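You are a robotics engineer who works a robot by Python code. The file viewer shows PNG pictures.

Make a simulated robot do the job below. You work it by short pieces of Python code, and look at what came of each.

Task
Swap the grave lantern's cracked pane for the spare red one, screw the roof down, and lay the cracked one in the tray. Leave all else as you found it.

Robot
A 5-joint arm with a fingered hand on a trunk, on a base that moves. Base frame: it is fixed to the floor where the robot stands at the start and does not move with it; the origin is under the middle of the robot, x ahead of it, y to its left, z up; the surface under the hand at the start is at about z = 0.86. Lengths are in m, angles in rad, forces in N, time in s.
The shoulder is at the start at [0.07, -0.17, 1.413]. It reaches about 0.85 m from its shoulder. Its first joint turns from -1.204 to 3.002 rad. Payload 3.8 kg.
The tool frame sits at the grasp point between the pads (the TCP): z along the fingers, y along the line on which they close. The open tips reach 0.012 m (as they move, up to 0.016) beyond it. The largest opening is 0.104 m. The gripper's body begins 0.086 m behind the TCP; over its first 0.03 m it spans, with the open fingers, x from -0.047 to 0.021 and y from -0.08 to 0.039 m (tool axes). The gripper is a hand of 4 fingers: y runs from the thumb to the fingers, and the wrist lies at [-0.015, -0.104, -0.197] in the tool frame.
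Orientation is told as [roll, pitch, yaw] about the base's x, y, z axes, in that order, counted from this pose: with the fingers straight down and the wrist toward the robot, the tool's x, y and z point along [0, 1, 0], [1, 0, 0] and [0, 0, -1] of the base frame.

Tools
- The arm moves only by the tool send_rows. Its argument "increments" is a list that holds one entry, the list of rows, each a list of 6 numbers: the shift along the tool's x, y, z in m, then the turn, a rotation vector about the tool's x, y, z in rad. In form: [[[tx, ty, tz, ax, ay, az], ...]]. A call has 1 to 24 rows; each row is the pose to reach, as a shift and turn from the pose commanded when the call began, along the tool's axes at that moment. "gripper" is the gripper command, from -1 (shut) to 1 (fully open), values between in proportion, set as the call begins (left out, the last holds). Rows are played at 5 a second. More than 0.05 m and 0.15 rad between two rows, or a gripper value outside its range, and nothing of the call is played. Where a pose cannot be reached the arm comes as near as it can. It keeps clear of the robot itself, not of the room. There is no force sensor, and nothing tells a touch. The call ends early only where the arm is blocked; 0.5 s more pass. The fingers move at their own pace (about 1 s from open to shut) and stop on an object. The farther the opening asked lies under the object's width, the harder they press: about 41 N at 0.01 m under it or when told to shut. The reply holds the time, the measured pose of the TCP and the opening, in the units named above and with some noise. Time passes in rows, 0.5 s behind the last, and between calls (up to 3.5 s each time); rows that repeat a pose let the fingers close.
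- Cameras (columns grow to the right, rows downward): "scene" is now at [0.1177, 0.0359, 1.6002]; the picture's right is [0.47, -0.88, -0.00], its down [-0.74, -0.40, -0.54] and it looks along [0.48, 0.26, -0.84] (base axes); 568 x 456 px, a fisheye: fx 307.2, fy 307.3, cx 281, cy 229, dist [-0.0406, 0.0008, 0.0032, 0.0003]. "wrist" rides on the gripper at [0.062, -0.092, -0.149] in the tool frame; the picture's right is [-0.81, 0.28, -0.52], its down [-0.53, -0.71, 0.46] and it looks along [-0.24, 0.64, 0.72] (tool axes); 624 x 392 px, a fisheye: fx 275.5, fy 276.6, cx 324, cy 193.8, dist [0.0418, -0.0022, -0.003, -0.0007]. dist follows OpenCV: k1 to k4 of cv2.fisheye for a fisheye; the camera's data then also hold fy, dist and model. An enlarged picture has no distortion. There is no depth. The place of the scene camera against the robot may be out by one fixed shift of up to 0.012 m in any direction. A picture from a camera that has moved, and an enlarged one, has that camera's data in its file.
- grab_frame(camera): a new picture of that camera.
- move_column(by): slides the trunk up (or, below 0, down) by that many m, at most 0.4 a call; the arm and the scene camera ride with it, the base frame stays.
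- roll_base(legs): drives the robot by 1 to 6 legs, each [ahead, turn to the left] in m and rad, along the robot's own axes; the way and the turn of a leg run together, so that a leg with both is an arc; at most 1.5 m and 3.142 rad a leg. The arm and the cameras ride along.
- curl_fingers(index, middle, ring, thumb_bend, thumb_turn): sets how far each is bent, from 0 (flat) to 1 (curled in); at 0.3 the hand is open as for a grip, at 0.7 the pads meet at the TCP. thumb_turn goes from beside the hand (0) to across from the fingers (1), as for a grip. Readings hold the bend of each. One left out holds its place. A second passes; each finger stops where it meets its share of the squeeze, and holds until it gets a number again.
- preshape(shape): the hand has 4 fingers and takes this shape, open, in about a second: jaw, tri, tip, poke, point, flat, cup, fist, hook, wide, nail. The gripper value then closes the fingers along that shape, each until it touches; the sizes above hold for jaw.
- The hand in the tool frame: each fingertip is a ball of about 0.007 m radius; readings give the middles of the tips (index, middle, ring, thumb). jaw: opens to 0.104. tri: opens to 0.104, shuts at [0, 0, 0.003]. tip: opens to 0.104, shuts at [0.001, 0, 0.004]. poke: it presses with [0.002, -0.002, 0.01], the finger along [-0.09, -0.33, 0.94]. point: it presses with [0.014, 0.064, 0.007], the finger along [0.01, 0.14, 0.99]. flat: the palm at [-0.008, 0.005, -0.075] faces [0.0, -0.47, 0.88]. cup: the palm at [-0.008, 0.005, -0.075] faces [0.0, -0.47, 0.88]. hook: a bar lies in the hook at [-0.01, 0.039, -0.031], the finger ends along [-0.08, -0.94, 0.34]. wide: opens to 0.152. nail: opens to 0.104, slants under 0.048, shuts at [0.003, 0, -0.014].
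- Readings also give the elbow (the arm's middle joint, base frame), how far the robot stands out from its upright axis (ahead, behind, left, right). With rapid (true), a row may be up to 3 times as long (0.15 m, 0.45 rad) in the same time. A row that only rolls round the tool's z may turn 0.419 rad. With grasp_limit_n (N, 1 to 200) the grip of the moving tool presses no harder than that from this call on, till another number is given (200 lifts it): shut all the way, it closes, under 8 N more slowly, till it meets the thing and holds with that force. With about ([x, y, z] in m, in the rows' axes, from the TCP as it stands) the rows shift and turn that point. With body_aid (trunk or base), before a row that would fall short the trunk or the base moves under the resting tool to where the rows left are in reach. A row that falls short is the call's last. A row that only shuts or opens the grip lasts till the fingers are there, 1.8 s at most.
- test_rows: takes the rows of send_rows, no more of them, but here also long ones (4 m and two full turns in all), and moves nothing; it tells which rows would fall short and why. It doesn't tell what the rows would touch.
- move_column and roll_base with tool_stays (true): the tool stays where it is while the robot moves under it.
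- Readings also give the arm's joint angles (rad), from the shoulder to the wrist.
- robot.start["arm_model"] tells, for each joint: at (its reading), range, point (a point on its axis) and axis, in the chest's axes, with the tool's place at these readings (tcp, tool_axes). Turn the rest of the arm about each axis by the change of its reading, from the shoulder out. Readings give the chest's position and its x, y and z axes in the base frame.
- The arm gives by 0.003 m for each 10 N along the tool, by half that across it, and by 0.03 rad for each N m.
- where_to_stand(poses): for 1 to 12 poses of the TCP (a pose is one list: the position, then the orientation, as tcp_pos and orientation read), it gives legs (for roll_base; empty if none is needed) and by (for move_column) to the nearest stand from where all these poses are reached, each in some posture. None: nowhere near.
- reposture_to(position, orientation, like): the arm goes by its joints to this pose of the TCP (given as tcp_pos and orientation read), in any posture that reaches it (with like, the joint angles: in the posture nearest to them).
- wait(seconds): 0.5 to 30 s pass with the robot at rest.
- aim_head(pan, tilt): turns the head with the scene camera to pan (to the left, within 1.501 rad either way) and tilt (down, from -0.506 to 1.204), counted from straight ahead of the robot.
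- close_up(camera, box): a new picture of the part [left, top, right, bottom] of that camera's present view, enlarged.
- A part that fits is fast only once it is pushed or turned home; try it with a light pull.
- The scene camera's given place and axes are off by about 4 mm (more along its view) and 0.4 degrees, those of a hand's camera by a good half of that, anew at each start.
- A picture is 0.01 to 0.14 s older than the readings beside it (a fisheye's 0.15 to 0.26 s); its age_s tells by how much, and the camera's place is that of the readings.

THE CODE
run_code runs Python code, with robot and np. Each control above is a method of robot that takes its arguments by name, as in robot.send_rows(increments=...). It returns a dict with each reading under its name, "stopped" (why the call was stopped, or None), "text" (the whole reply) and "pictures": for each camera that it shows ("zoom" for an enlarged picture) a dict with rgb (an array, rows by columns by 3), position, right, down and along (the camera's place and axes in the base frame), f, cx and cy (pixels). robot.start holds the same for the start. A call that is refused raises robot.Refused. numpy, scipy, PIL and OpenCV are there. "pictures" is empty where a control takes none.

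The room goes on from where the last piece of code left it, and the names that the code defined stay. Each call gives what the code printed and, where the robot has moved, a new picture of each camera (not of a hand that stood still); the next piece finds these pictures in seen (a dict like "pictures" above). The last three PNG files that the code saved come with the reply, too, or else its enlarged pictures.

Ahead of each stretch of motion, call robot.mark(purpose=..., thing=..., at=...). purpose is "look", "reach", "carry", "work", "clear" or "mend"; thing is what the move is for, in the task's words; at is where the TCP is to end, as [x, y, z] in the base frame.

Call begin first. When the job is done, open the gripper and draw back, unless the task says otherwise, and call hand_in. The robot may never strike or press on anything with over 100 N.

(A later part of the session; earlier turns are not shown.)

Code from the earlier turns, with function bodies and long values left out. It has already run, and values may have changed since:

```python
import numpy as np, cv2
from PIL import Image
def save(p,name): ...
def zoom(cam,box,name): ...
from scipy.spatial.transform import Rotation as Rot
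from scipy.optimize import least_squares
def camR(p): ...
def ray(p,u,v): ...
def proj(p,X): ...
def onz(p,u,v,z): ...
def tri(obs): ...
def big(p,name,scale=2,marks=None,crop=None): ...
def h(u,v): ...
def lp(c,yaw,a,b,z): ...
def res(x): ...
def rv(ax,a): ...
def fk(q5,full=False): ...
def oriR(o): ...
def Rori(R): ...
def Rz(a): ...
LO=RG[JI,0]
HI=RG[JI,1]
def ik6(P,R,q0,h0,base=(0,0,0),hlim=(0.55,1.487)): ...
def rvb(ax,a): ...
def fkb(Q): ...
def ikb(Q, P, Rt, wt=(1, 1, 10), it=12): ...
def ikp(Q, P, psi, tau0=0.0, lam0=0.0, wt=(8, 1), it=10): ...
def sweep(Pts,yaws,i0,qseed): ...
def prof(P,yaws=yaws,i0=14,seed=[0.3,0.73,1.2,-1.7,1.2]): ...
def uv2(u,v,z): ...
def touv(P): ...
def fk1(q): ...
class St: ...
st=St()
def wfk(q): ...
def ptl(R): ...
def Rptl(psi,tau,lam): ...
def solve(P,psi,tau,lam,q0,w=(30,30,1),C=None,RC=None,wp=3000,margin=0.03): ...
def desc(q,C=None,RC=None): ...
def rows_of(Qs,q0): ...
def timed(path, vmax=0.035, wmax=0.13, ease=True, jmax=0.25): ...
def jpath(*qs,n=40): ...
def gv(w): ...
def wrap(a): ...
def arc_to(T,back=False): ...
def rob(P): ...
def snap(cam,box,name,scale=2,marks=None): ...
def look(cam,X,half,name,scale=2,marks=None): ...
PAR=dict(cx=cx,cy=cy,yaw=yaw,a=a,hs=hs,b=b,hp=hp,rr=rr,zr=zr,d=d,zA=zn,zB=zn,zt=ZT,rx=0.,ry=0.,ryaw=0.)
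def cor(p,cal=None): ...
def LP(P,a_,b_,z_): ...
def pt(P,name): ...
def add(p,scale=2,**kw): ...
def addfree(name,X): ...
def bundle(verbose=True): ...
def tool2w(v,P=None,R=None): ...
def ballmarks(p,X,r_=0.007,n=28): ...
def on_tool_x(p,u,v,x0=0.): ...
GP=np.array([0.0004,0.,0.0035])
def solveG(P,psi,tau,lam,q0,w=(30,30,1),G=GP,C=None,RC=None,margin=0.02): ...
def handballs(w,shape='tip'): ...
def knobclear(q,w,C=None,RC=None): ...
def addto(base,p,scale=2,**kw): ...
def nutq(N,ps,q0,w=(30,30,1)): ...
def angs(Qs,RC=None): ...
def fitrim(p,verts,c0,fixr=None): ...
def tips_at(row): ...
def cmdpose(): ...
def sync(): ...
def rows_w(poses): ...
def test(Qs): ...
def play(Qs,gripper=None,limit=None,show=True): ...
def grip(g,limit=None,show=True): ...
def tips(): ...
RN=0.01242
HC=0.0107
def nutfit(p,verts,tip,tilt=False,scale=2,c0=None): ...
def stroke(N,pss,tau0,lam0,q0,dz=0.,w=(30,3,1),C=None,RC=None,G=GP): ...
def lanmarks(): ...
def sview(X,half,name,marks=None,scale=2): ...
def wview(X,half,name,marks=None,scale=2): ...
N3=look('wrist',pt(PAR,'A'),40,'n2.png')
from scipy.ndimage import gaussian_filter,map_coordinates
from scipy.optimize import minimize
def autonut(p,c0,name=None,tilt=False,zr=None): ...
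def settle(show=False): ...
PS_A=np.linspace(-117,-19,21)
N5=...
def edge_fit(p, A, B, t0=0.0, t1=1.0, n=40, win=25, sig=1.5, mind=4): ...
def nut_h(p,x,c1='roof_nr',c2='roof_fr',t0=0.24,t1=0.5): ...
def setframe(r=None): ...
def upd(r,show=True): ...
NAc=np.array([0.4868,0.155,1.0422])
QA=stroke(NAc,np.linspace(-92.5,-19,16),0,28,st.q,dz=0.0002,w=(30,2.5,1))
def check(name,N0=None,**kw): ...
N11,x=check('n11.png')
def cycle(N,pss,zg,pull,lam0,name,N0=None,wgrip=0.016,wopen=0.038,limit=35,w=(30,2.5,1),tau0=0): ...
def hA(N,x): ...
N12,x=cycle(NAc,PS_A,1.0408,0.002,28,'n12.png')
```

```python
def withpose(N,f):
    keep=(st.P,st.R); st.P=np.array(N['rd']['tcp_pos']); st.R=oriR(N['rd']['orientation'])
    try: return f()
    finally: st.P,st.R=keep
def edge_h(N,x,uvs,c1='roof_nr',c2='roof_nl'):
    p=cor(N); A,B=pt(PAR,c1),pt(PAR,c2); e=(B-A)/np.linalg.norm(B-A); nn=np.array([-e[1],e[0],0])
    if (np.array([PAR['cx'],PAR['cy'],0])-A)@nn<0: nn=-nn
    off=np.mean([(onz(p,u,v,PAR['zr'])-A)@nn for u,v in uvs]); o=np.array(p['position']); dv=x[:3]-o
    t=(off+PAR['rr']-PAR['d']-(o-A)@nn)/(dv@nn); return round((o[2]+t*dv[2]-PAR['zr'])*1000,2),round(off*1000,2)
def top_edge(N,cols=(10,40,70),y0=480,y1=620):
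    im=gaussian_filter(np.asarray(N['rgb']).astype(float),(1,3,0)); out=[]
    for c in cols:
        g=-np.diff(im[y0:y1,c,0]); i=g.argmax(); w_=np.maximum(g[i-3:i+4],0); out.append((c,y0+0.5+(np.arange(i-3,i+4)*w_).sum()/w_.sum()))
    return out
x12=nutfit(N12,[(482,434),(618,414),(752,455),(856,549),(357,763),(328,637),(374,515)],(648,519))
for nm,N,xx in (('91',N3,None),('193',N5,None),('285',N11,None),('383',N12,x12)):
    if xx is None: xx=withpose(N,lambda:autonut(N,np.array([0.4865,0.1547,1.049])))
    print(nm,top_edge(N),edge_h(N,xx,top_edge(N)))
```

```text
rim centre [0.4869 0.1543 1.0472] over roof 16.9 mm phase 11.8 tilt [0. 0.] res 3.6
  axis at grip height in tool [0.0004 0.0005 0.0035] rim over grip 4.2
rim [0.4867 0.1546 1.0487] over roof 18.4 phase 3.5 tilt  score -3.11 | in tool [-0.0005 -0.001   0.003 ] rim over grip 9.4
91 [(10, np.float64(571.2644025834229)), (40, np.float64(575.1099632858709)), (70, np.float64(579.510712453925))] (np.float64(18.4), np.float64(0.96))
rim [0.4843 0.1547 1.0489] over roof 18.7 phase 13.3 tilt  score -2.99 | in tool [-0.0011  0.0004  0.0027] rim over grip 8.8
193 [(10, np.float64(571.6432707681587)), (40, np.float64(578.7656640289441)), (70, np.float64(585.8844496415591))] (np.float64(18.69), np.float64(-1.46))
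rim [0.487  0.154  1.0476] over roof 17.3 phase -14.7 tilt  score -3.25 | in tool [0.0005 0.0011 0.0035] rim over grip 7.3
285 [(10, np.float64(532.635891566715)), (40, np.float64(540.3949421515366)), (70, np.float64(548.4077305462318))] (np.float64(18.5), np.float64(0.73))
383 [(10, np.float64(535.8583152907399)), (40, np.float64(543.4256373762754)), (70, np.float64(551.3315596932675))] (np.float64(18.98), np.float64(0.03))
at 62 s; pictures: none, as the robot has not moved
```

```python
def autonut(p,c0,name=None,tilt=False,zr=None,sz=0.003,sxy=0.0015,quiet=False):
    p=cor(p); im=np.asarray(p['rgb']).astype(float)
    def grads(s): return [(gaussian_filter(im[...,c],s,order=(0,1)),gaussian_filter(im[...,c],s,order=(1,0))) for c in range(3)]
    sm=gaussian_filter(im,(2,2,0)); gold=(((sm[...,0]-sm[...,2])>0.3*sm[...,0])&(sm[...,0]>55)).astype(float)
    tt=np.linspace(0.1,0.9,9); Rc_=camR(p); o=np.array(p['position'])
    def pj(X): c=(X-o)@Rc_; return np.c_[p['cx']+p['f']*c[:,0]/c[:,2],p['cy']+p['f']*c[:,1]/c[:,2]]
    def model(x):
        Rt=Rot.from_rotvec([x[4],x[5],0]).as_matrix() if tilt else np.eye(3)
        an=x[3]+np.arange(13)*np.pi/6; V=np.r_[np.c_[RN*np.cos(an),RN*np.sin(an),np.zeros(13)],[[0,0,HC]]]@Rt.T+x[:3]
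        U=pj(V); return U[:13],U[13]
    def score(x,G):
        U,_=model(x); E=U[1:]-U[:-1]; n=np.c_[E[:,1],-E[:,0]]; n/=np.linalg.norm(n,axis=1,keepdims=True)
        S=(U[:-1,None]+E[:,None]*tt[None,:,None]).reshape(-1,2); n=np.repeat(n,len(tt),0)
        g=np.sqrt(sum((map_coordinates(a,S.T[::-1],order=1)*n[:,0]+map_coordinates(b,S.T[::-1],order=1)*n[:,1])**2 for a,b in G))
        c=U[:-1].mean(0); I=S+(c-S)/np.linalg.norm(c-S,axis=1,keepdims=True)*7
        m=map_coordinates(gold,I.T[::-1],order=1)
        return -(np.sqrt(g)*m).mean()+0.03*(((x[:2]-c0[:2])/sxy)**2).sum()+0.03*((x[2]-c0[2])/sz)**2+0.5*(x[4]**2+x[5]**2)
    sc=np.array([1e-3]*3+[0.1,0.05,0.05]); G4=grads(4.); G1_=grads(1.3); res=[]
    for ph in np.arange(0,np.pi/6,np.pi/18):
      for dd in ([0,0,0],[.0012,0,0],[-.0012,0,0],[0,.0012,0],[0,-.0012,0]):
        x0=np.r_[c0+dd,ph,0,0]
        for G in (G4,G1_):
            s=minimize(lambda y:score(x0+y*sc,G),np.zeros(6),method='Nelder-Mead',options=dict(initial_simplex=np.r_[np.zeros((1,6)),np.eye(6)*0.6],maxfev=300)); x0=x0+s.x*sc
        res.append((s.fun,x0))
    f,x=min(res,key=lambda a:a[0]); zr=PAR['zr'] if zr is None else zr
    Gz=x[:3].copy(); Gz[2]=tool2w(GP)[2]
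    if not quiet: print('  rim',x[:3],'over roof %.1f'%((x[2]-zr)*1000),'phase %.1f'%(((np.degrees(x[3]-PAR['yaw'])+15)%30)-15),'tilt',np.round(np.degrees(x[4:6]),1) if tilt else '','score %.2f'%f,'| in tool',st.R.T@(Gz-st.P),'rim over grip %.1f'%((x[2]-Gz[2])*1000))
    if name:
        U,T=model(x); im2=np.asarray(p['rgb']).astype(np.uint8).copy()
        for u,v in list(U)+[T]: cv2.circle(im2,(int(round(u)),int(round(v))),2,(0,255,0),-1)
        Image.fromarray(im2).save(name)
    return x
x=autonut(N12,np.array([0.4865,0.1547,1.049])); print(edge_h(N12,x,top_edge(N12)))
N13,x=cycle(NAc,PS_A,1.040,0.0012,28,'n13.png'); print(edge_h(N13,x,top_edge(N13)))
```

```text
  rim [0.4862 0.1544 1.0483] over roof 18.1 phase 11.6 tilt  score -2.29 | in tool [ 0.0003 -0.0003  0.0035] rim over grip 5.4
(np.float64(18.87), np.float64(0.03))
t 66.6 None | tcp [0.4862 0.1552 1.0433] meas-cmd [ 0.9 -0.5  0.2] [0.    0.003 0.004] w 0.0363 ptl [-116.8    2.1   21.8] flex [-1.5  0.4  1. ]
t 71.6 None | tcp [0.4868 0.1524 1.0424] meas-cmd [ 0.6 -0.8 -1.8] [0.001 0.002 0.003] w 0.0191 ptl [-18.9   0.6  26.1] flex [0.7 0.6 0.6]
index [0.0002 0.0158 0.0039] thumb [-0.0011 -0.0175  0.0036] mid [-0.0005 -0.0009  0.0037]
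  rim [0.486  0.1538 1.0485] over roof 18.3 phase -12.2 tilt  score -3.10 | in tool [-0.0003 -0.0012  0.0032] rim over grip 9.1
(np.float64(19.1), np.float64(-0.01))
at 72 s; pictures: scene, wrist, n13.png
```

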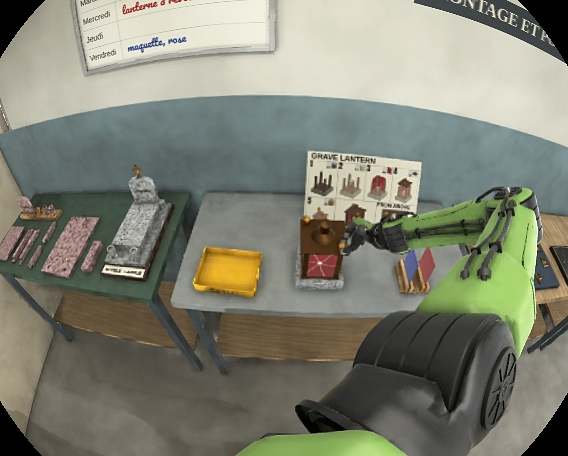

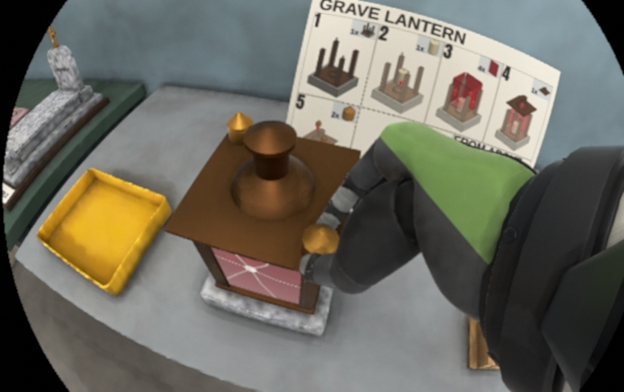

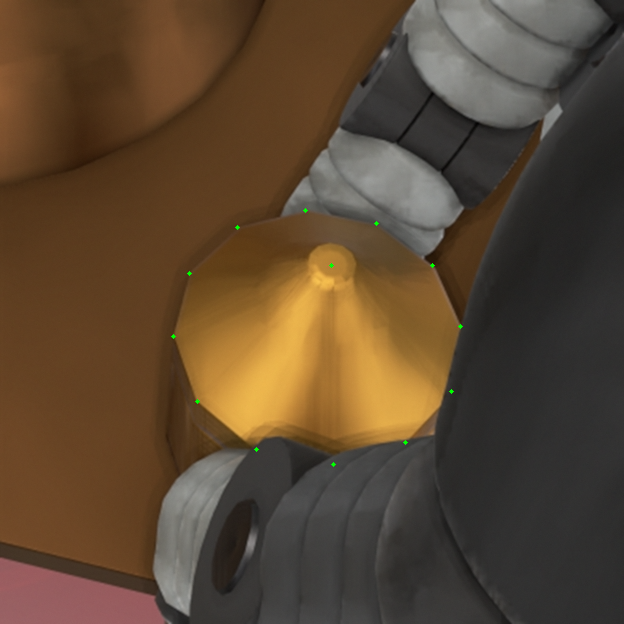

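```python
hlast=19.1; nA=5
for k in range(3):
    N14,x=cycle(NAc,PS_A,1.040+(hlast-19.1)/1000,0.0015,28,'n14_%d.png'%k,N0=np.array([0.4865,0.1545,1.0303+hlast/1000])); nA+=1
    hh,off=edge_h(N14,x,top_edge(N14)); print('stroke',nA,'height',hh,off)
    jump=hh-hlast; hlast=hh
    if jump>0.6 or jump<-0.3 or abs(st.r['fingertips'][3][0])>0.003: break
```

```text
t 75.9 None | tcp [0.4853 0.1548 1.0439] meas-cmd [ 0.  -0.9  0.8] [-0.003  0.001  0.003] w 0.0376 ptl [-116.8    2.    21.9] flex [-1.3  0.4  0. ]
t 81.2 None | tcp [0.4867 0.1524 1.0447] meas-cmd [ 0.5 -0.8  0.2] [ 0.001 -0.001 -0.001] w 0.0178 ptl [-19.1   0.5  25.9] flex [-0.3 -0.1  0.2]
index [-0.0006  0.0158  0.0041] thumb [ 0.0012 -0.0185  0.0039] mid [ 0.0003 -0.0013  0.004 ]
  rim [0.4857 0.1541 1.0502] over roof 20.0 phase 14.1 tilt  score -3.65 | in tool [-0.0002 -0.0015  0.0032] rim over grip 8.5
stroke 6 height 19.66 0.29
t 85.7 None | tcp [0.4855 0.1547 1.0442] meas-cmd [ 0.3 -1.   0.5] [ 0.002 -0.002 -0.002] w 0.0369 ptl [-117.1    2.3   22. ] flex [-1.2 -0.6 -0.8]
t 90.7 None | tcp [0.4868 0.1529 1.0433] meas-cmd [ 0.6 -0.3 -1.8] [0.    0.003 0.005] w 0.0178 ptl [-18.7   0.8  25.3] flex [-0.1 -0.4  0.5]
index [-0.0002  0.0153  0.0046] thumb [-0.0006 -0.0178  0.0032] mid [-0.0004 -0.0013  0.0039]
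  rim [0.4866 0.1542 1.0491] over roof 18.9 phase -11.1 tilt  score -3.34 | in tool [-0.0003 -0.0006  0.0032] rim over grip 8.8
stroke 7 height 19.42 0.63
t 95.4 None | tcp [0.4863 0.154  1.0434] meas-cmd [ 1.  -1.7 -0. ] [-0.001  0.001  0.   ] w 0.0389 ptl [-117.     2.1   21.9] flex [-0.3  1.4  1.2]
t 100.4 None | tcp [0.4869 0.1526 1.044 ] meas-cmd [ 0.7 -0.6 -0.8] [ 0.002  0.003 -0.   ] w 0.0206 ptl [-19.    0.8  25.6] flex [-0.2 -0.9  0. ]
index [0.0008 0.0147 0.0032] thumb [-0.0004 -0.0164  0.0016] mid [ 0.0002 -0.0009  0.0024]
  rim [0.4865 0.1541 1.0494] over roof 19.2 phase -7.7 tilt  score -3.07 | in tool [-0.0002 -0.0008  0.0032] rim over grip 8.4
stroke 8 height 19.67 0.57
at 100 s; pictures: scene, wrist, n14_0.png, n14_1.png, n14_2.png
```

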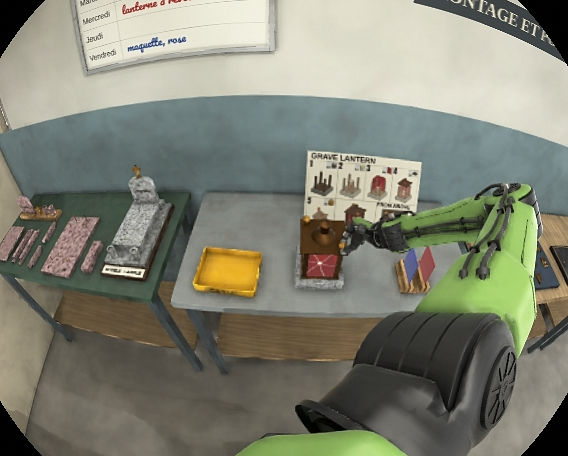

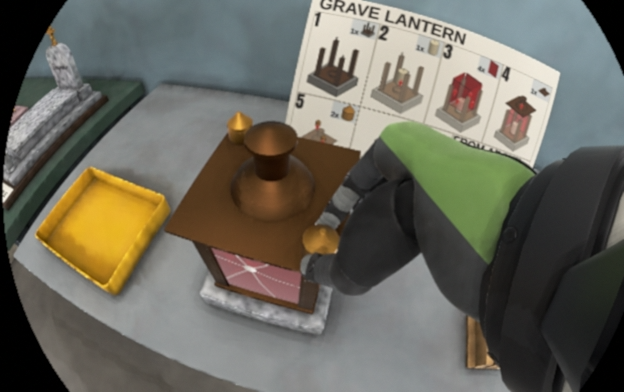

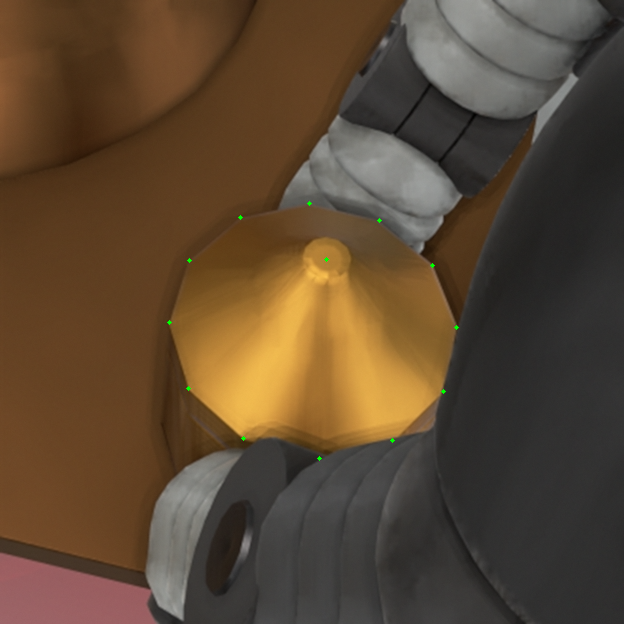

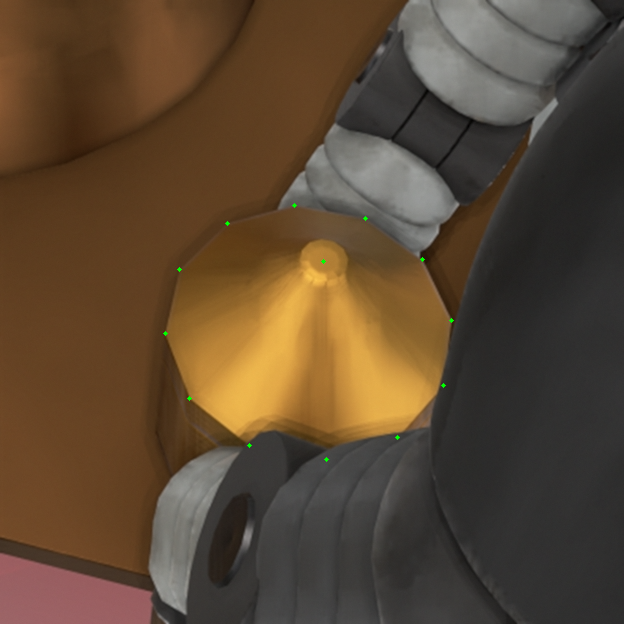

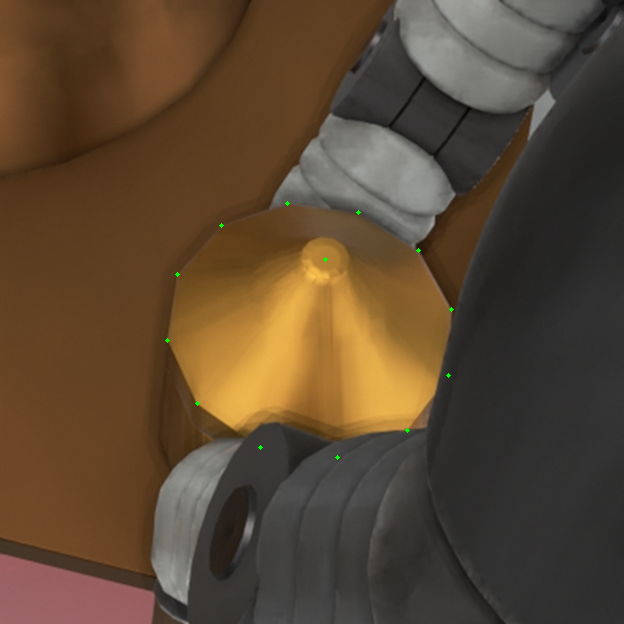

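```python
for k in range(4):
    N14,x=cycle(NAc,PS_A,1.040+(hlast-19.1)/1000,0.0015,28,'n14.png',N0=np.array([0.4865,0.1545,1.0303+hlast/1000])); nA+=1
    hh,off=edge_h(N14,x,top_edge(N14)); print('stroke',nA,'height',hh,off)
    jump=hh-hlast; hlast=hh
    if jump>0.65 or jump<-0.35 or abs(st.r['fingertips'][3][0])>0.003: break
```

```text
t 104.8 None | tcp [0.4853 0.1548 1.0443] meas-cmd [ 0.1 -0.9  0.6] [0.001 0.002 0.   ] w 0.0382 ptl [-117.     2.2   21.8] flex [-1.   0.1  0.2]
t 109.8 None | tcp [0.4872 0.1541 1.0453] meas-cmd [1.  0.9 0.2] [ 0.003 -0.001  0.003] w 0.02 ptl [-18.9   0.7  25.6] flex [ 0.7  0.9 -0.1]
index [0.     0.0151 0.0035] thumb [ 0.0008 -0.0174  0.003 ] mid [ 0.0004 -0.0011  0.0033]
  rim [0.4856 0.1541 1.0501] over roof 19.8 phase -14.1 tilt  score -2.48 | in tool [-0.0018 -0.0015  0.0025] rim over grip 7.8
stroke 9 height 20.12 -0.2
t 114.1 None | tcp [0.4871 0.155  1.0454] meas-cmd [ 1.9 -0.7  1.3] [0.002 0.002 0.001] w 0.0403 ptl [-116.9    2.2   21.8] flex [0.  1.  1.9]
t 119.1 None | tcp [0.486  0.1536 1.0454] meas-cmd [-0.2  0.4 -0.1] [ 0.     0.002 -0.   ] w 0.0201 ptl [-19.    0.9  24.9] flex [-0.8 -0.1  0. ]
index [0.0015 0.0155 0.0028] thumb [-0.0005 -0.0175  0.0024] mid [ 0.0005 -0.001   0.0026]
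  rim [0.4876 0.1547 1.0504] over roof 20.1 phase -6.8 tilt  score -3.15 | in tool [0.0002 0.0012 0.0034] rim over grip 8.0
stroke 10 height 20.22 1.76
t 123.4 None | tcp [0.4852 0.1553 1.0433] meas-cmd [-0.  -0.4 -0.9] [ 0.     0.004 -0.002] w 0.0397 ptl [-117.1    2.1   21.8] flex [-0.7 -0.4 -0.4]
t 128.2 None | tcp [0.4871 0.1535 1.0447] meas-cmd [ 0.9  0.2 -0.9] [-0.002  0.004  0.002] w 0.0202 ptl [-18.9   0.9  24.7] flex [-0.4  1.   0.3]
index [0.0017 0.0156 0.0033] thumb [-0.0005 -0.0171  0.003 ] mid [ 0.0006 -0.0008  0.0032]
  rim [0.4876 0.1544 1.0503] over roof 20.1 phase -2.7 tilt  score -2.91 | in tool [-0.0003  0.0003  0.0032] rim over grip 8.6
stroke 11 height 20.38 1.71
t 133.0 None | tcp [0.4858 0.1546 1.0447] meas-cmd [ 0.6 -1.1  0.3] [-0.001 -0.    -0.   ] w 0.0399 ptl [-117.     2.1   22.1] flex [-0.4  0.5  1.1]
t 138.0 None | tcp [0.4871 0.1523 1.0433] meas-cmd [ 0.9 -1.  -2.5] [ 0.004  0.006 -0.002] w 0.0216 ptl [-19.1   1.1  24.8] flex [-0.2 -0.3  0.1]
index [0.0019 0.0161 0.0041] thumb [-0.0007 -0.0154  0.002 ] mid [0.0006 0.0003 0.0031]
  rim [0.4866 0.155  1.0502] over roof 19.9 phase -4.3 tilt  score -3.77 | in tool [ 0.0009 -0.0013  0.0038] rim over grip 9.9
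stroke 12 height 20.44 0.47
at 138 s; pictures: scene, wrist, n14.png
```

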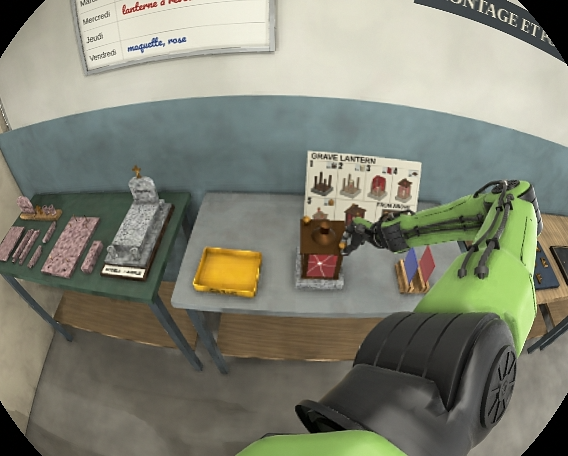

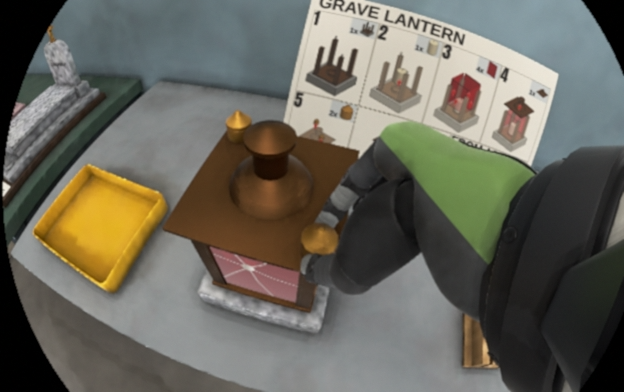

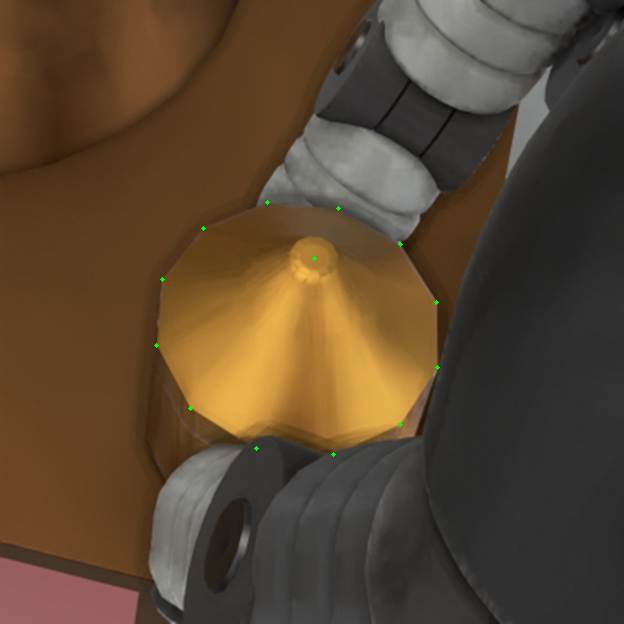

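```python
def runA(n):
    global hlast,nA,N14,x
    for k in range(n):
        N14,x=cycle(NAc,PS_A,1.040+(hlast-19.1)/1000,0.0015,28,'n14.png',N0=np.array([0.4865,0.1545,1.0303+hlast/1000])); nA+=1
        hh,off=edge_h(N14,x,top_edge(N14)); print('stroke',nA,'height',hh,off)
        jump=hh-hlast; hlast=hh
        if jump>0.65 or jump<-0.35 or abs(st.r['fingertips'][3][0])>0.003: print('CHECK'); break
runA(4)
```

```text
t 142.2 None | tcp [0.4859 0.156  1.0436] meas-cmd [ 0.7  0.3 -0.8] [ 0.001 -0.006 -0.002] w 0.0385 ptl [-117.1    2.3   22.3] flex [-1.1  0.6 -0.5]
t 147.4 None | tcp [0.4855 0.1529 1.045 ] meas-cmd [-0.7 -0.4 -0.9] [-0.001  0.004 -0.001] w 0.0203 ptl [-19.1   1.   24.5] flex [ 0.7 -0.5  1.9]
index [0.0013 0.0154 0.0028] thumb [ 0.0007 -0.0153  0.0015] mid [0.001  0.0001 0.0022]
  rim [0.4877 0.1536 1.0511] over roof 20.8 phase 0.4 tilt  score -3.55 | in tool [-0.      0.0019  0.0033] rim over grip 9.1
stroke 13 height 20.77 2.18
t 151.7 None | tcp [0.4853 0.1554 1.044 ] meas-cmd [ 0.1 -0.3 -0.8] [-0.     0.002  0.   ] w 0.0387 ptl [-117.     2.1   21.9] flex [-0.5  0.4  0.1]
t 156.7 None | tcp [0.4864 0.1524 1.0447] meas-cmd [ 0.1 -0.9 -1.5] [ 0.004 -0.     0.002] w 0.0202 ptl [-18.9   0.9  24.5] flex [0.1 0.2 0.1]
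index [-0.0001  0.0156  0.0037] thumb [ 0.0003 -0.0178  0.0026] mid [ 0.0001 -0.0011  0.0032]
  rim [0.4863 0.1532 1.0513] over roof 21.0 phase -3.1 tilt  score -3.51 | in tool [-0.0006 -0.0003  0.003 ] rim over grip 9.6
stroke 14 height 21.1 0.83
t 161.0 None | tcp [0.4862 0.1555 1.0463] meas-cmd [ 1.  -0.2  1.2] [0.001 0.001 0.   ] w 0.0405 ptl [-117.     2.2   22. ] flex [-0.5  0.8 -1.1]
t 165.7 None | tcp [0.4855 0.1521 1.0459] meas-cmd [-0.8 -1.2 -0.6] [-0.003 -0.001 -0.   ] w 0.0207 ptl [-19.    0.8  23.8] flex [0.6 0.1 0.8]
index [0.0002 0.0149 0.0028] thumb [ 0.     -0.0166  0.0023] mid [ 0.0001 -0.0009  0.0026]
  rim [0.4855 0.1525 1.0507] over roof 20.5 phase -5.6 tilt  score -3.30 | in tool [-0.0009 -0.0001  0.0029] rim over grip 7.9
stroke 15 height 21.15 -0.08
t 170.0 None | tcp [0.485  0.1545 1.0445] meas-cmd [-0.2 -1.2 -0.6] [0.001 0.001 0.004] w 0.041 ptl [-116.8    2.2   22. ] flex [-0.9 -0.4 -0.4]
t 175.0 None | tcp [0.4882 0.1515 1.0469] meas-cmd [ 1.9 -1.8  0.3] [ 0.003 -0.001 -0.   ] w 0.0207 ptl [-19.    0.9  24. ] flex [-0.8 -0.1  0. ]
index [0.0003 0.0158 0.0028] thumb [ 0.0021 -0.0164  0.0023] mid [ 0.0012 -0.0003  0.0026]
  rim [0.4873 0.1537 1.0521] over roof 21.9 phase -9.2 tilt  score -2.73 | in tool [ 0.0004 -0.0015  0.0035] rim over grip 8.3
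stroke 16 height 25.19 -0.2
CHECK
at 175 s; pictures: scene, wrist, n14.png
```

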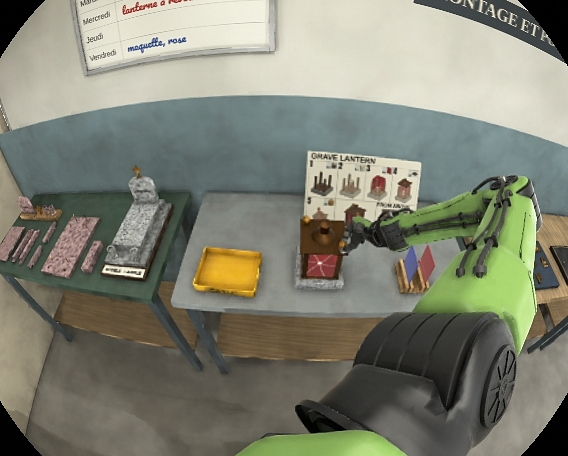

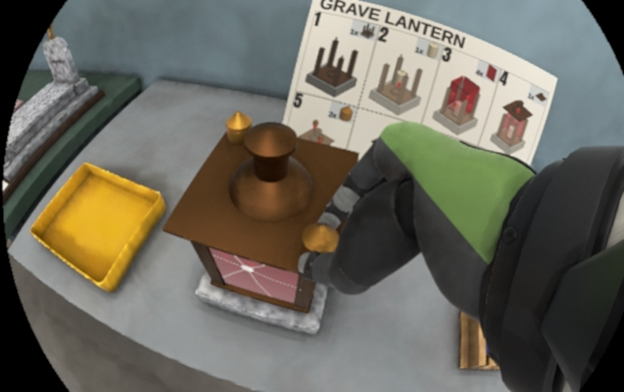

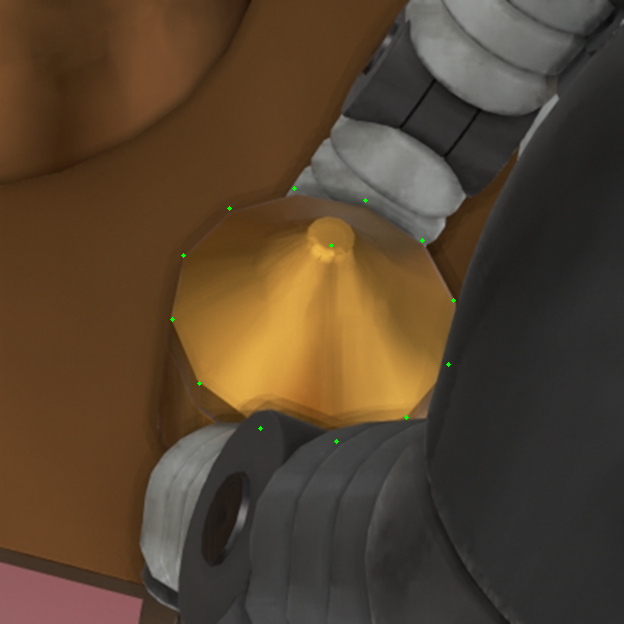

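```python
x=autonut(N14,np.array([0.488,0.1537,1.053]),None,tilt=True,sz=0.004,sxy=0.003)
big(N14,'n14.png',2)
V7=sview(pt(PAR,'A'),30,'v7.png',lanmarks(),1)
```

```text
rim [0.4864 0.1539 1.0536] over roof 23.4 phase -10.4 tilt [-0.7  4.2] score -3.09 | in tool [ 0.0003 -0.0025  0.0035] rim over grip 9.8
at 175 s; pictures: n14.png, v7.png
```

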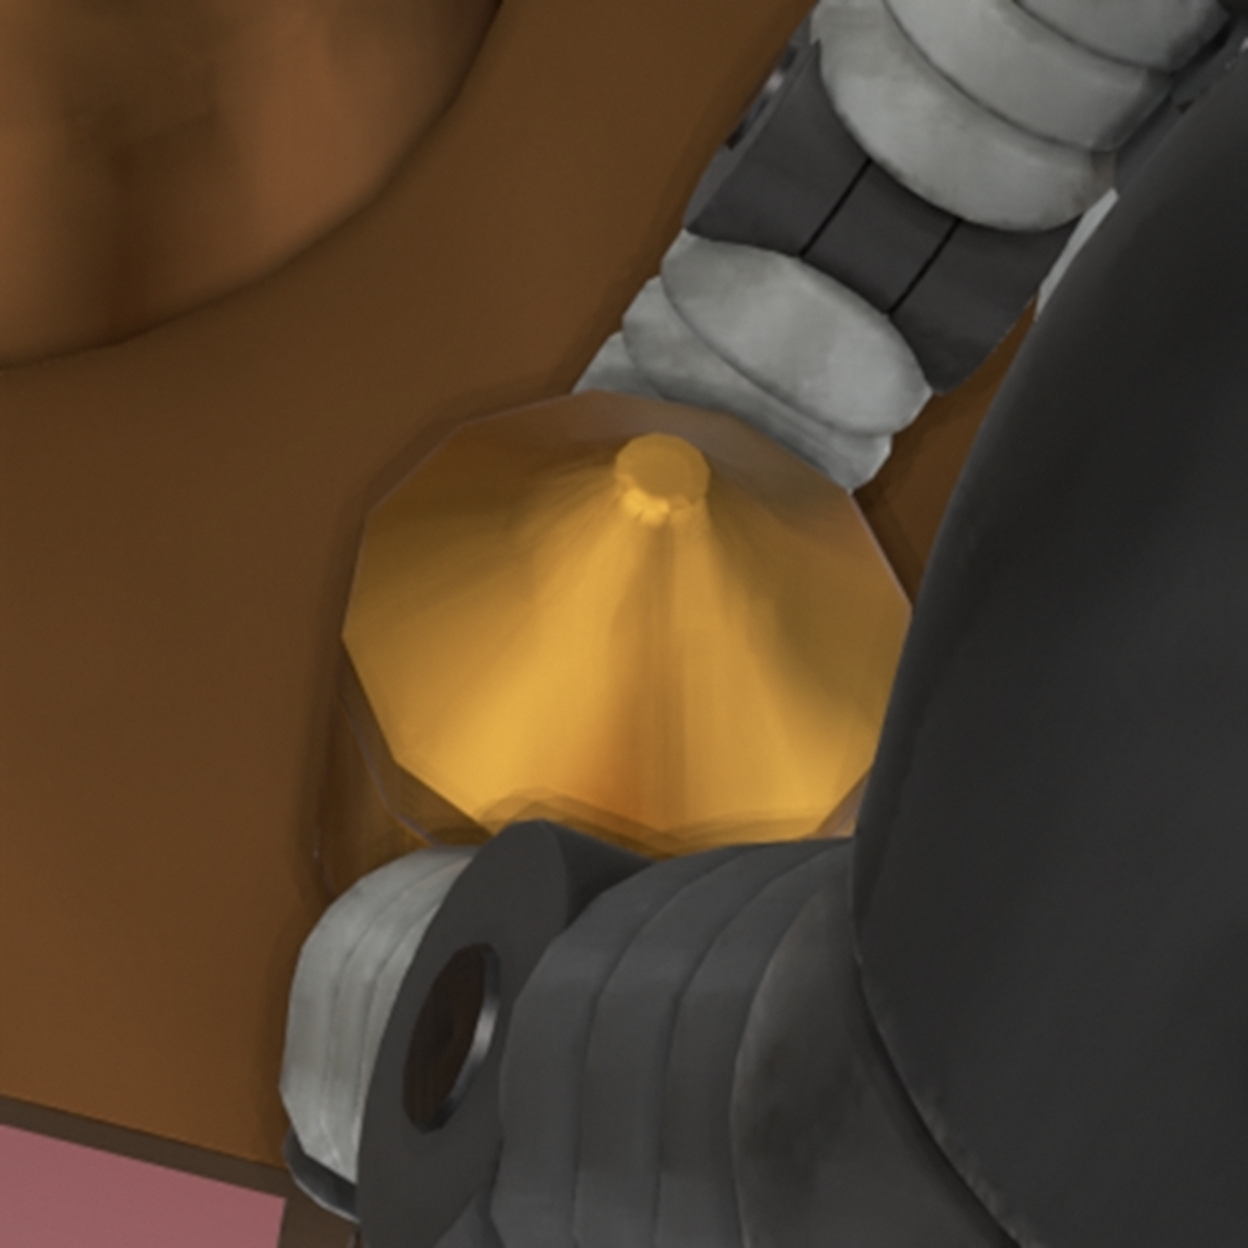

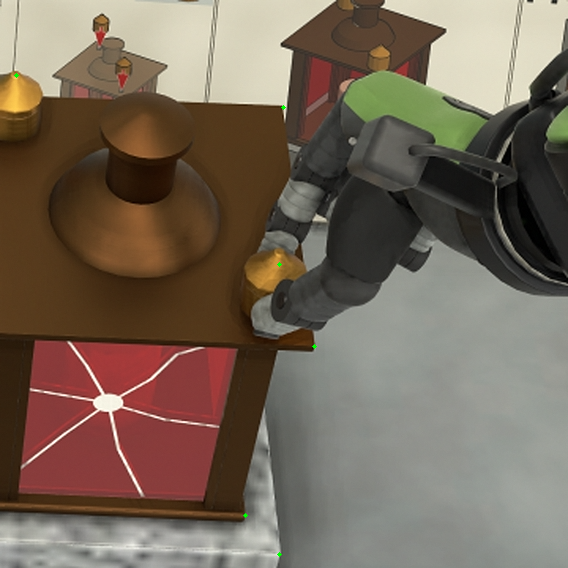

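```python
x=nutfit(N14,[(592,390),(729,412),(850,493),(911,606),(394,762),(343,637),(367,514),(461,427)],(663,470),tilt=True)
def held_from(x):
    Rt=Rot.from_rotvec([x[4],x[5],0]).as_matrix(); ax=Rt[:,2]; b=x[:3]-0.018*ax
    return st.R.T@(b-st.P),st.R.T@ax
bt,axt=held_from(x); print(bt,axt)
def solveH(P,bt,axt,q0,up=(0,0,1),wa=30,psi=None,wy=0.,C=None,RC=None,margin=0.03,wq=1e-2):
    C=st.C if C is None else C; RC=st.RC if RC is None else RC; up=np.array(up,float)
    def f(q):
        p,R=fk1(q); o=[(C+RC@(p+R@bt)-P)*5000,(RC@R@axt-up)*wa,wq*(q-q0)]
        if psi is not None: o.append([wy*wrap(ptl(RC@R)[0]-psi)])
        return np.concatenate(o)
    return least_squares(f,np.clip(q0,LO+margin+1e-6,HI-margin-1e-6),bounds=(LO+margin,HI-margin)).x
def tiltof(q,axt,RC=None): return np.degrees(np.arccos(np.clip(((st.RC if RC is None else RC)@fk1(q)[1]@axt)[2],-1,1)))
def allsol(P,bt,axt,n=40,C=None,RC=None,tol=1.0):
    rng=np.random.default_rng(0); S=[]
    for i in range(n):
        q=solveH(P,bt,axt,rng.uniform(LO,HI),C=C,RC=RC,wq=1e-4); p,R=fk1(q); CC=st.C if C is None else C; RR=st.RC if RC is None else RC
        if np.linalg.norm(CC+RR@(p+R@bt)-P)<3e-4 and tiltof(q,axt,RC)<tol and not any(np.abs(q-s_).max()<0.08 for s_ in S): S.append(q)
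    return S
ZT=0.861
for u_,v_ in [(0.38,0.19),(0.38,0.14),(0.42,0.18)]:
    print((u_,v_))
    for q in allsol(uv2(u_,v_,ZT),bt,axt): print('  ',desc(q),round(tiltof(q,axt),1))
b0=st.Pc+st.Rc@bt; q=st.q; print(b0,desc(q),tiltof(q,axt))
for dz in (0.005,0.01,0.02,0.03):
    q=solveH(b0+[0,0,dz],bt,axt,q,up=st.Rc@axt,wa=3,psi=ptl(st.Rc)[0],wy=1); print(desc(q),round(tiltof(q,axt),1))
```

```text
rim centre [0.4862 0.1539 1.0538] over roof 23.5 mm phase -10.1 tilt [-0.4  5. ] res 1.8
  axis at grip height in tool [ 0.0002 -0.0026  0.0035] rim over grip 9.9
[-0.0036 -0.0039  0.0105] [ 0.4372  0.0644 -0.8971]
(0.38, 0.19)
   P [0.4185 0.0824 0.8723] yaw/tau/lean [-27.1  -3.7  26. ] q [-0.406  0.779  0.993  0.031  1.707] 0.0
(0.38, 0.14)
   P [0.4054 0.0341 0.8723] yaw/tau/lean [-28.4  -3.7  26. ] q [-0.415  0.804  0.845  0.169  1.747] 0.0
(0.42, 0.18)
   P [0.454  0.062  0.8723] yaw/tau/lean [-37.7  -3.7  26. ] q [-0.28   0.765  0.893 -0.082  1.769] 0.0
[0.4827 0.1555 1.0356] P [0.4863 0.1533 1.0466] yaw/tau/lean [-19.    0.9  23.8] q [-0.851  1.503  1.579 -0.257  2.428] 5.066295267755508
P [0.4869 0.1536 1.0514] yaw/tau/lean [-10.8   2.8  24.7] q [-0.858  1.528  1.49  -0.049  2.366] 6.6
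P [0.4871 0.1537 1.0564] yaw/tau/lean [-6.3  3.1 25.7] q [-0.851  1.531  1.441  0.064  2.321] 6.8
P [0.4873 0.154  1.0663] yaw/tau/lean [-0.1  3.4 27. ] q [-0.843  1.543  1.376  0.216  2.269] 7.2
P [0.4874 0.1541 1.0763] yaw/tau/lean [ 4.4  3.5 28.1] q [-0.839  1.558  1.327  0.33   2.236] 7.5
at 175 s; pictures: none, as the robot has not moved
```

```python
def obstacles(X,r_=0.,roof=True):
    # least clearance of points X to lantern, rack, card and table
    U=np.array([touv(p) for p in X]); c=touv([PAR['cx'],PAR['cy'],0]); out={}
    def box(cu,cv,hu,hv,z0,z1):
        dd=np.c_[np.abs(U[:,0]-cu)-hu,np.abs(U[:,1]-cv)-hv,np.abs(U[:,2]-(z0+z1)/2)-(z1-z0)/2]
        return (np.linalg.norm(np.maximum(dd,0),axis=1)+np.minimum(dd.max(1),0)-r_).min()
    out['lantern']=min(box(c[0],c[1],.074,.074,.86,.895),box(c[0],c[1],.068 if roof else .059,.068 if roof else .059,.86,1.031 if roof else 1.035))
    out['rack']=min(box(.455,0,.06,.06,.86,.895),box(.455,0,.045,.035,.86,.992))
    out['card']=((0.63+(U[:,1]+.04)*.145+(U[:,2]-.86)*.55-U[:,0])*0.87-r_)[(U[:,1]>-.1)&(U[:,1]<.45)&(U[:,2]<1.17)].min(initial=9)
    out['table']=(U[:,2]-ZT-r_)[U[:,0]>0.3].min(initial=9)
    return {k:round(float(v),3) for k,v in out.items()}
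def armballs(q,w=0.03,shape='tip'):
    p,R,pts,axs=fkb(np.array([q])); p=p[0];R=R[0];pts=pts[0]; B=handballs(w,shape); X=p+B[:,:3]@R.T; r_=B[:,3]
    ex=np.r_[np.linspace(pts[2],pts[3],8),np.linspace(pts[3],pts[4],3),np.linspace(pts[4],p+R@[-0.012,-0.02,-0.1],4)]
    return st.C+np.r_[X,ex]@st.RC.T,np.r_[r_,[0.055]*11,[0.045]*4]
def clear(Qs,w=0.03,shape='tip',roof=True):
    o=[obstacles(*armballs(q,w,shape),roof=roof) for q in Qs]; return {k:min(a[k] for a in o) for k in o[0]}
PARK_A=uv2(0.38,0.19,ZT)
q1=solveH(b0+[0,0,0.008],bt,axt,st.q,up=st.Rc@axt,wa=3,psi=ptl(st.Rc)[0],wy=2)
q2=solveH(b0+[0,0,0.02],bt,axt,q1,up=st.Rc@axt,wa=3,psi=ptl(st.Rc)[0],wy=2)
q3=solveH(uv2(0.40,0.215,1.055),bt,axt,q2,wa=2,psi=ptl(st.Rc)[0],wy=2)
q4=solveH(uv2(0.38,0.19,1.0),bt,axt,q3,wa=2,psi=ptl(st.Rc)[0],wy=2)
q5=solveH(uv2(0.38,0.19,0.94),bt,axt,q4,wa=3,psi=ptl(st.Rc)[0],wy=1)
q6=solveH(PARK_A+[0,0,0.012],bt,axt,q5)
for q in (q1,q2,q3,q4,q5,q6): print(desc(q),round(tiltof(q,axt),1),round(knobclear(q,0.02),3))
Qs=np.r_[timed(jpath(st.q,q1,q2),vmax=0.008,ease=False),timed(jpath(q2,q3,q4,q5,q6),vmax=0.025)]
print(len(Qs),clear(Qs,0.02),test(Qs))
```

```text
P [0.4873 0.1532 1.0542] yaw/tau/lean [-11.7   5.3  26.1] q [-0.885  1.562  1.466  0.001  2.445] 9.0 0.02
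P [0.4877 0.1531 1.0659] yaw/tau/lean [-5.7  7.1 29.1] q [-0.874  1.57   1.379  0.197  2.415] 11.2 0.025
P [0.4479 0.1001 1.0644] yaw/tau/lean [-1.6 11.9 38.8] q [-0.862  1.443  1.125  0.62   2.375] 20.1 0.08
P [0.4216 0.0819 1.01  ] yaw/tau/lean [-9.8 10.4 30.3] q [-0.905  1.361  1.243  0.326  2.299] 14.7 0.107
P [0.4193 0.0829 0.9512] yaw/tau/lean [-13.5  -2.3  26. ] q [-0.674  1.056  1.227  0.12   1.888] 1.4 0.12
P [0.4185 0.0825 0.8843] yaw/tau/lean [-25.6  -3.7  26. ] q [-0.449  0.814  1.047  0.023  1.735] 0.0 0.154
15 {'lantern': 0.01, 'rack': 0.067, 'card': 0.225, 'table': 0.011} every row is in reach
at 175 s; pictures: scene, wrist
```

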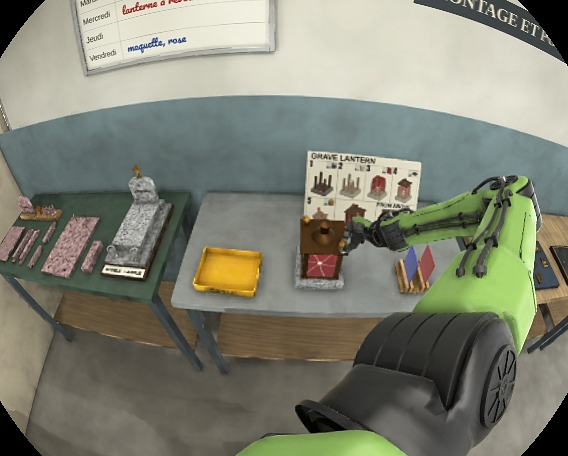

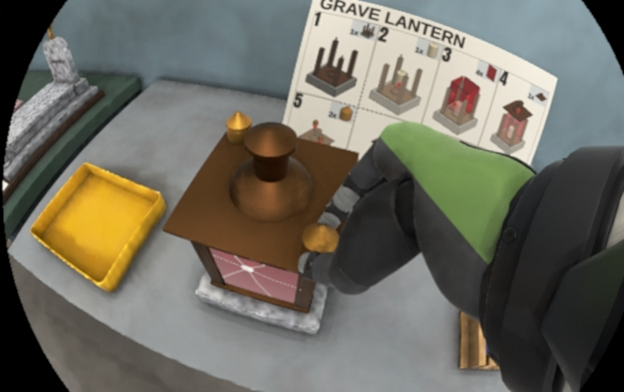

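```python
q1=solveH(b0+[0,0,0.008],bt,axt,st.q,wa=6,psi=ptl(st.Rc)[0],wy=1)
q2=solveH(b0+[0,0,0.02],bt,axt,q1,wa=4,psi=ptl(st.Rc)[0],wy=1.2)
q3=solveH(uv2(0.40,0.215,1.05),bt,axt,q2,wa=2,psi=ptl(st.Rc)[0],wy=1.5)
for q in (q1,q2,q3): print(desc(q),round(tiltof(q,axt),1),round(knobclear(q,0.02),3))
Qs=timed(jpath(st.q,q1,q2),vmax=0.008); Q2=timed(jpath(q2,q3,q4,q5,q6),vmax=0.025)
t=test(np.r_[Qs,Q2]); print(t,clear(Q2,0.02),min(knobclear(q,0.02) for q in Qs))
assert 'every' in t and min(knobclear(q,0.02) for q in Qs)>0.008
robot.mark(purpose='carry',thing='near roof nut, to the table',at=[float(v) for v in PARK_A+[0,0,0.011]])
r=play(Qs)
assert r['gripper_width']>0.017 and abs(st.P[2]-st.Pc[2])<0.003
play(Q2); settle(True); print(tips())
N15=look('wrist',tool2w([0,0,-0.008]),40,'n15.png',1); x=autonut(N15,tool2w(bt+0.018*axt),'n15.png',tilt=True,zr=ZT,sxy=0.002)
V8=sview(PARK_A,40,'v8.png',[PARK_A,tool2w(bt)],1)
V9=sview(pt(PAR,'A'),30,'v9.png',None,1)
```

```text
P [0.4861 0.1542 1.0548] yaw/tau/lean [ 1.  -2.9 26.3] q [-0.752  1.414  1.392  0.164  2.079] 0.9 0.02
P [0.4865 0.1542 1.0667] yaw/tau/lean [ 4.7 -1.4 27.6] q [-0.772  1.461  1.346  0.281  2.105] 2.8 0.019
P [0.4473 0.101  1.0601] yaw/tau/lean [ 3.1  6.6 36.3] q [-0.83   1.413  1.127  0.618  2.219] 14.5 0.077
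every row is in reach {'lantern': 0.026, 'rack': 0.067, 'card': 0.225, 'table': 0.011} 0.016379549927271295
t 176.8 None | tcp [0.4861 0.1525 1.0659] meas-cmd [-0.4 -1.7 -0.8] [-0.002 -0.002  0.001] w 0.0205 ptl [ 4.8 -1.5 27.5] flex [-0.7 -0.8  0. ]
t 180.3 None | tcp [0.4191 0.0836 0.8849] meas-cmd [0.6 1.1 0.6] [-0.004  0.002  0.   ] w 0.0206 ptl [-25.6  -3.7  25.7] flex [-0.4  0.6 -0.9]
t 180.8 None | tcp [0.419  0.0833 0.8849] meas-cmd [0.5 0.8 0.6] [-0.004  0.002  0.   ] w 0.0206 ptl [-25.6  -3.7  25.7] flex [-0.4  0.6 -0.9]
index [0.0023 0.0151 0.0034] thumb [ 0.0007 -0.0168  0.0017] mid [ 0.0015 -0.0008  0.0025]
  rim [0.4179 0.0845 0.8911] over roof 30.1 phase -13.6 tilt [-3.2  0.2] score -3.26 | in tool [-0.0007 -0.0016  0.0028] rim over grip 9.2
at 181 s; pictures: scene, wrist, n15.png, v8.png, v9.png
```

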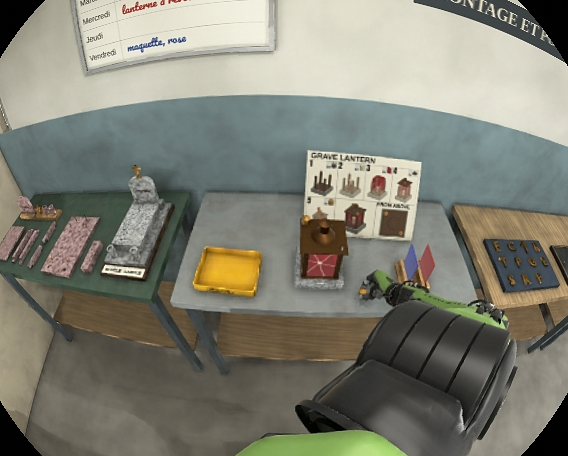

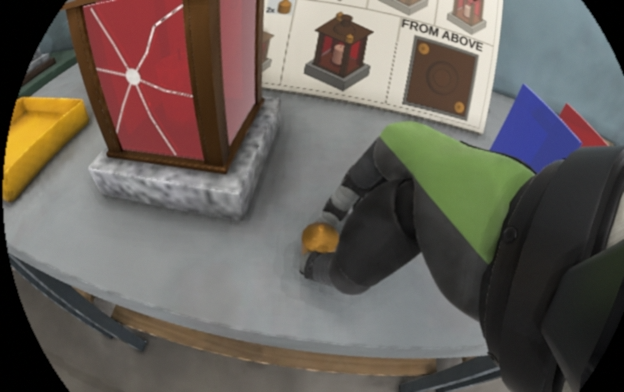

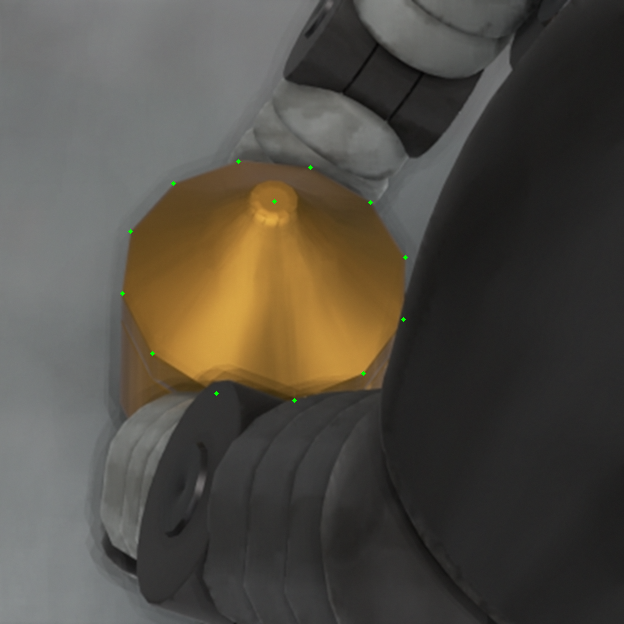

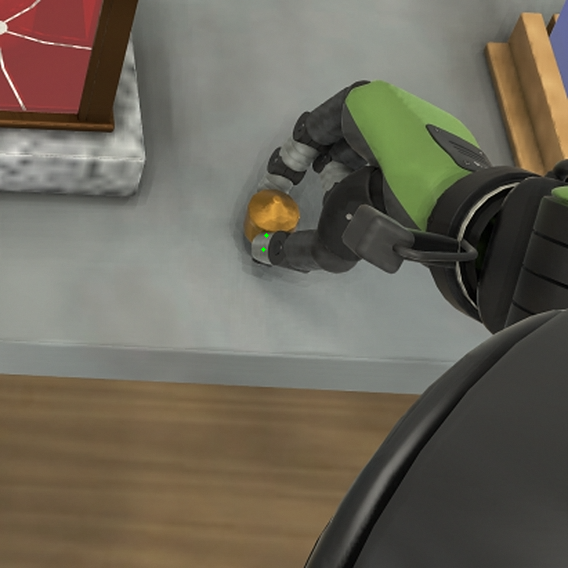

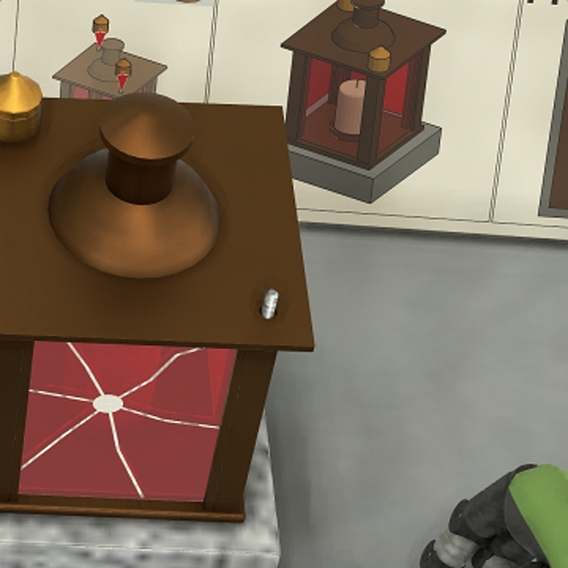

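```python
V10=snap('wrist',[80,60,290,270],'v10.png'); big(cor(V10),'v10.png',2,lanmarks()+[pt(PAR,'foot_fr'),pt(PAR,'stone_fr'),pt(PAR,'plate_fr')])
```

```text
at 181 s; pictures: v10.png
```

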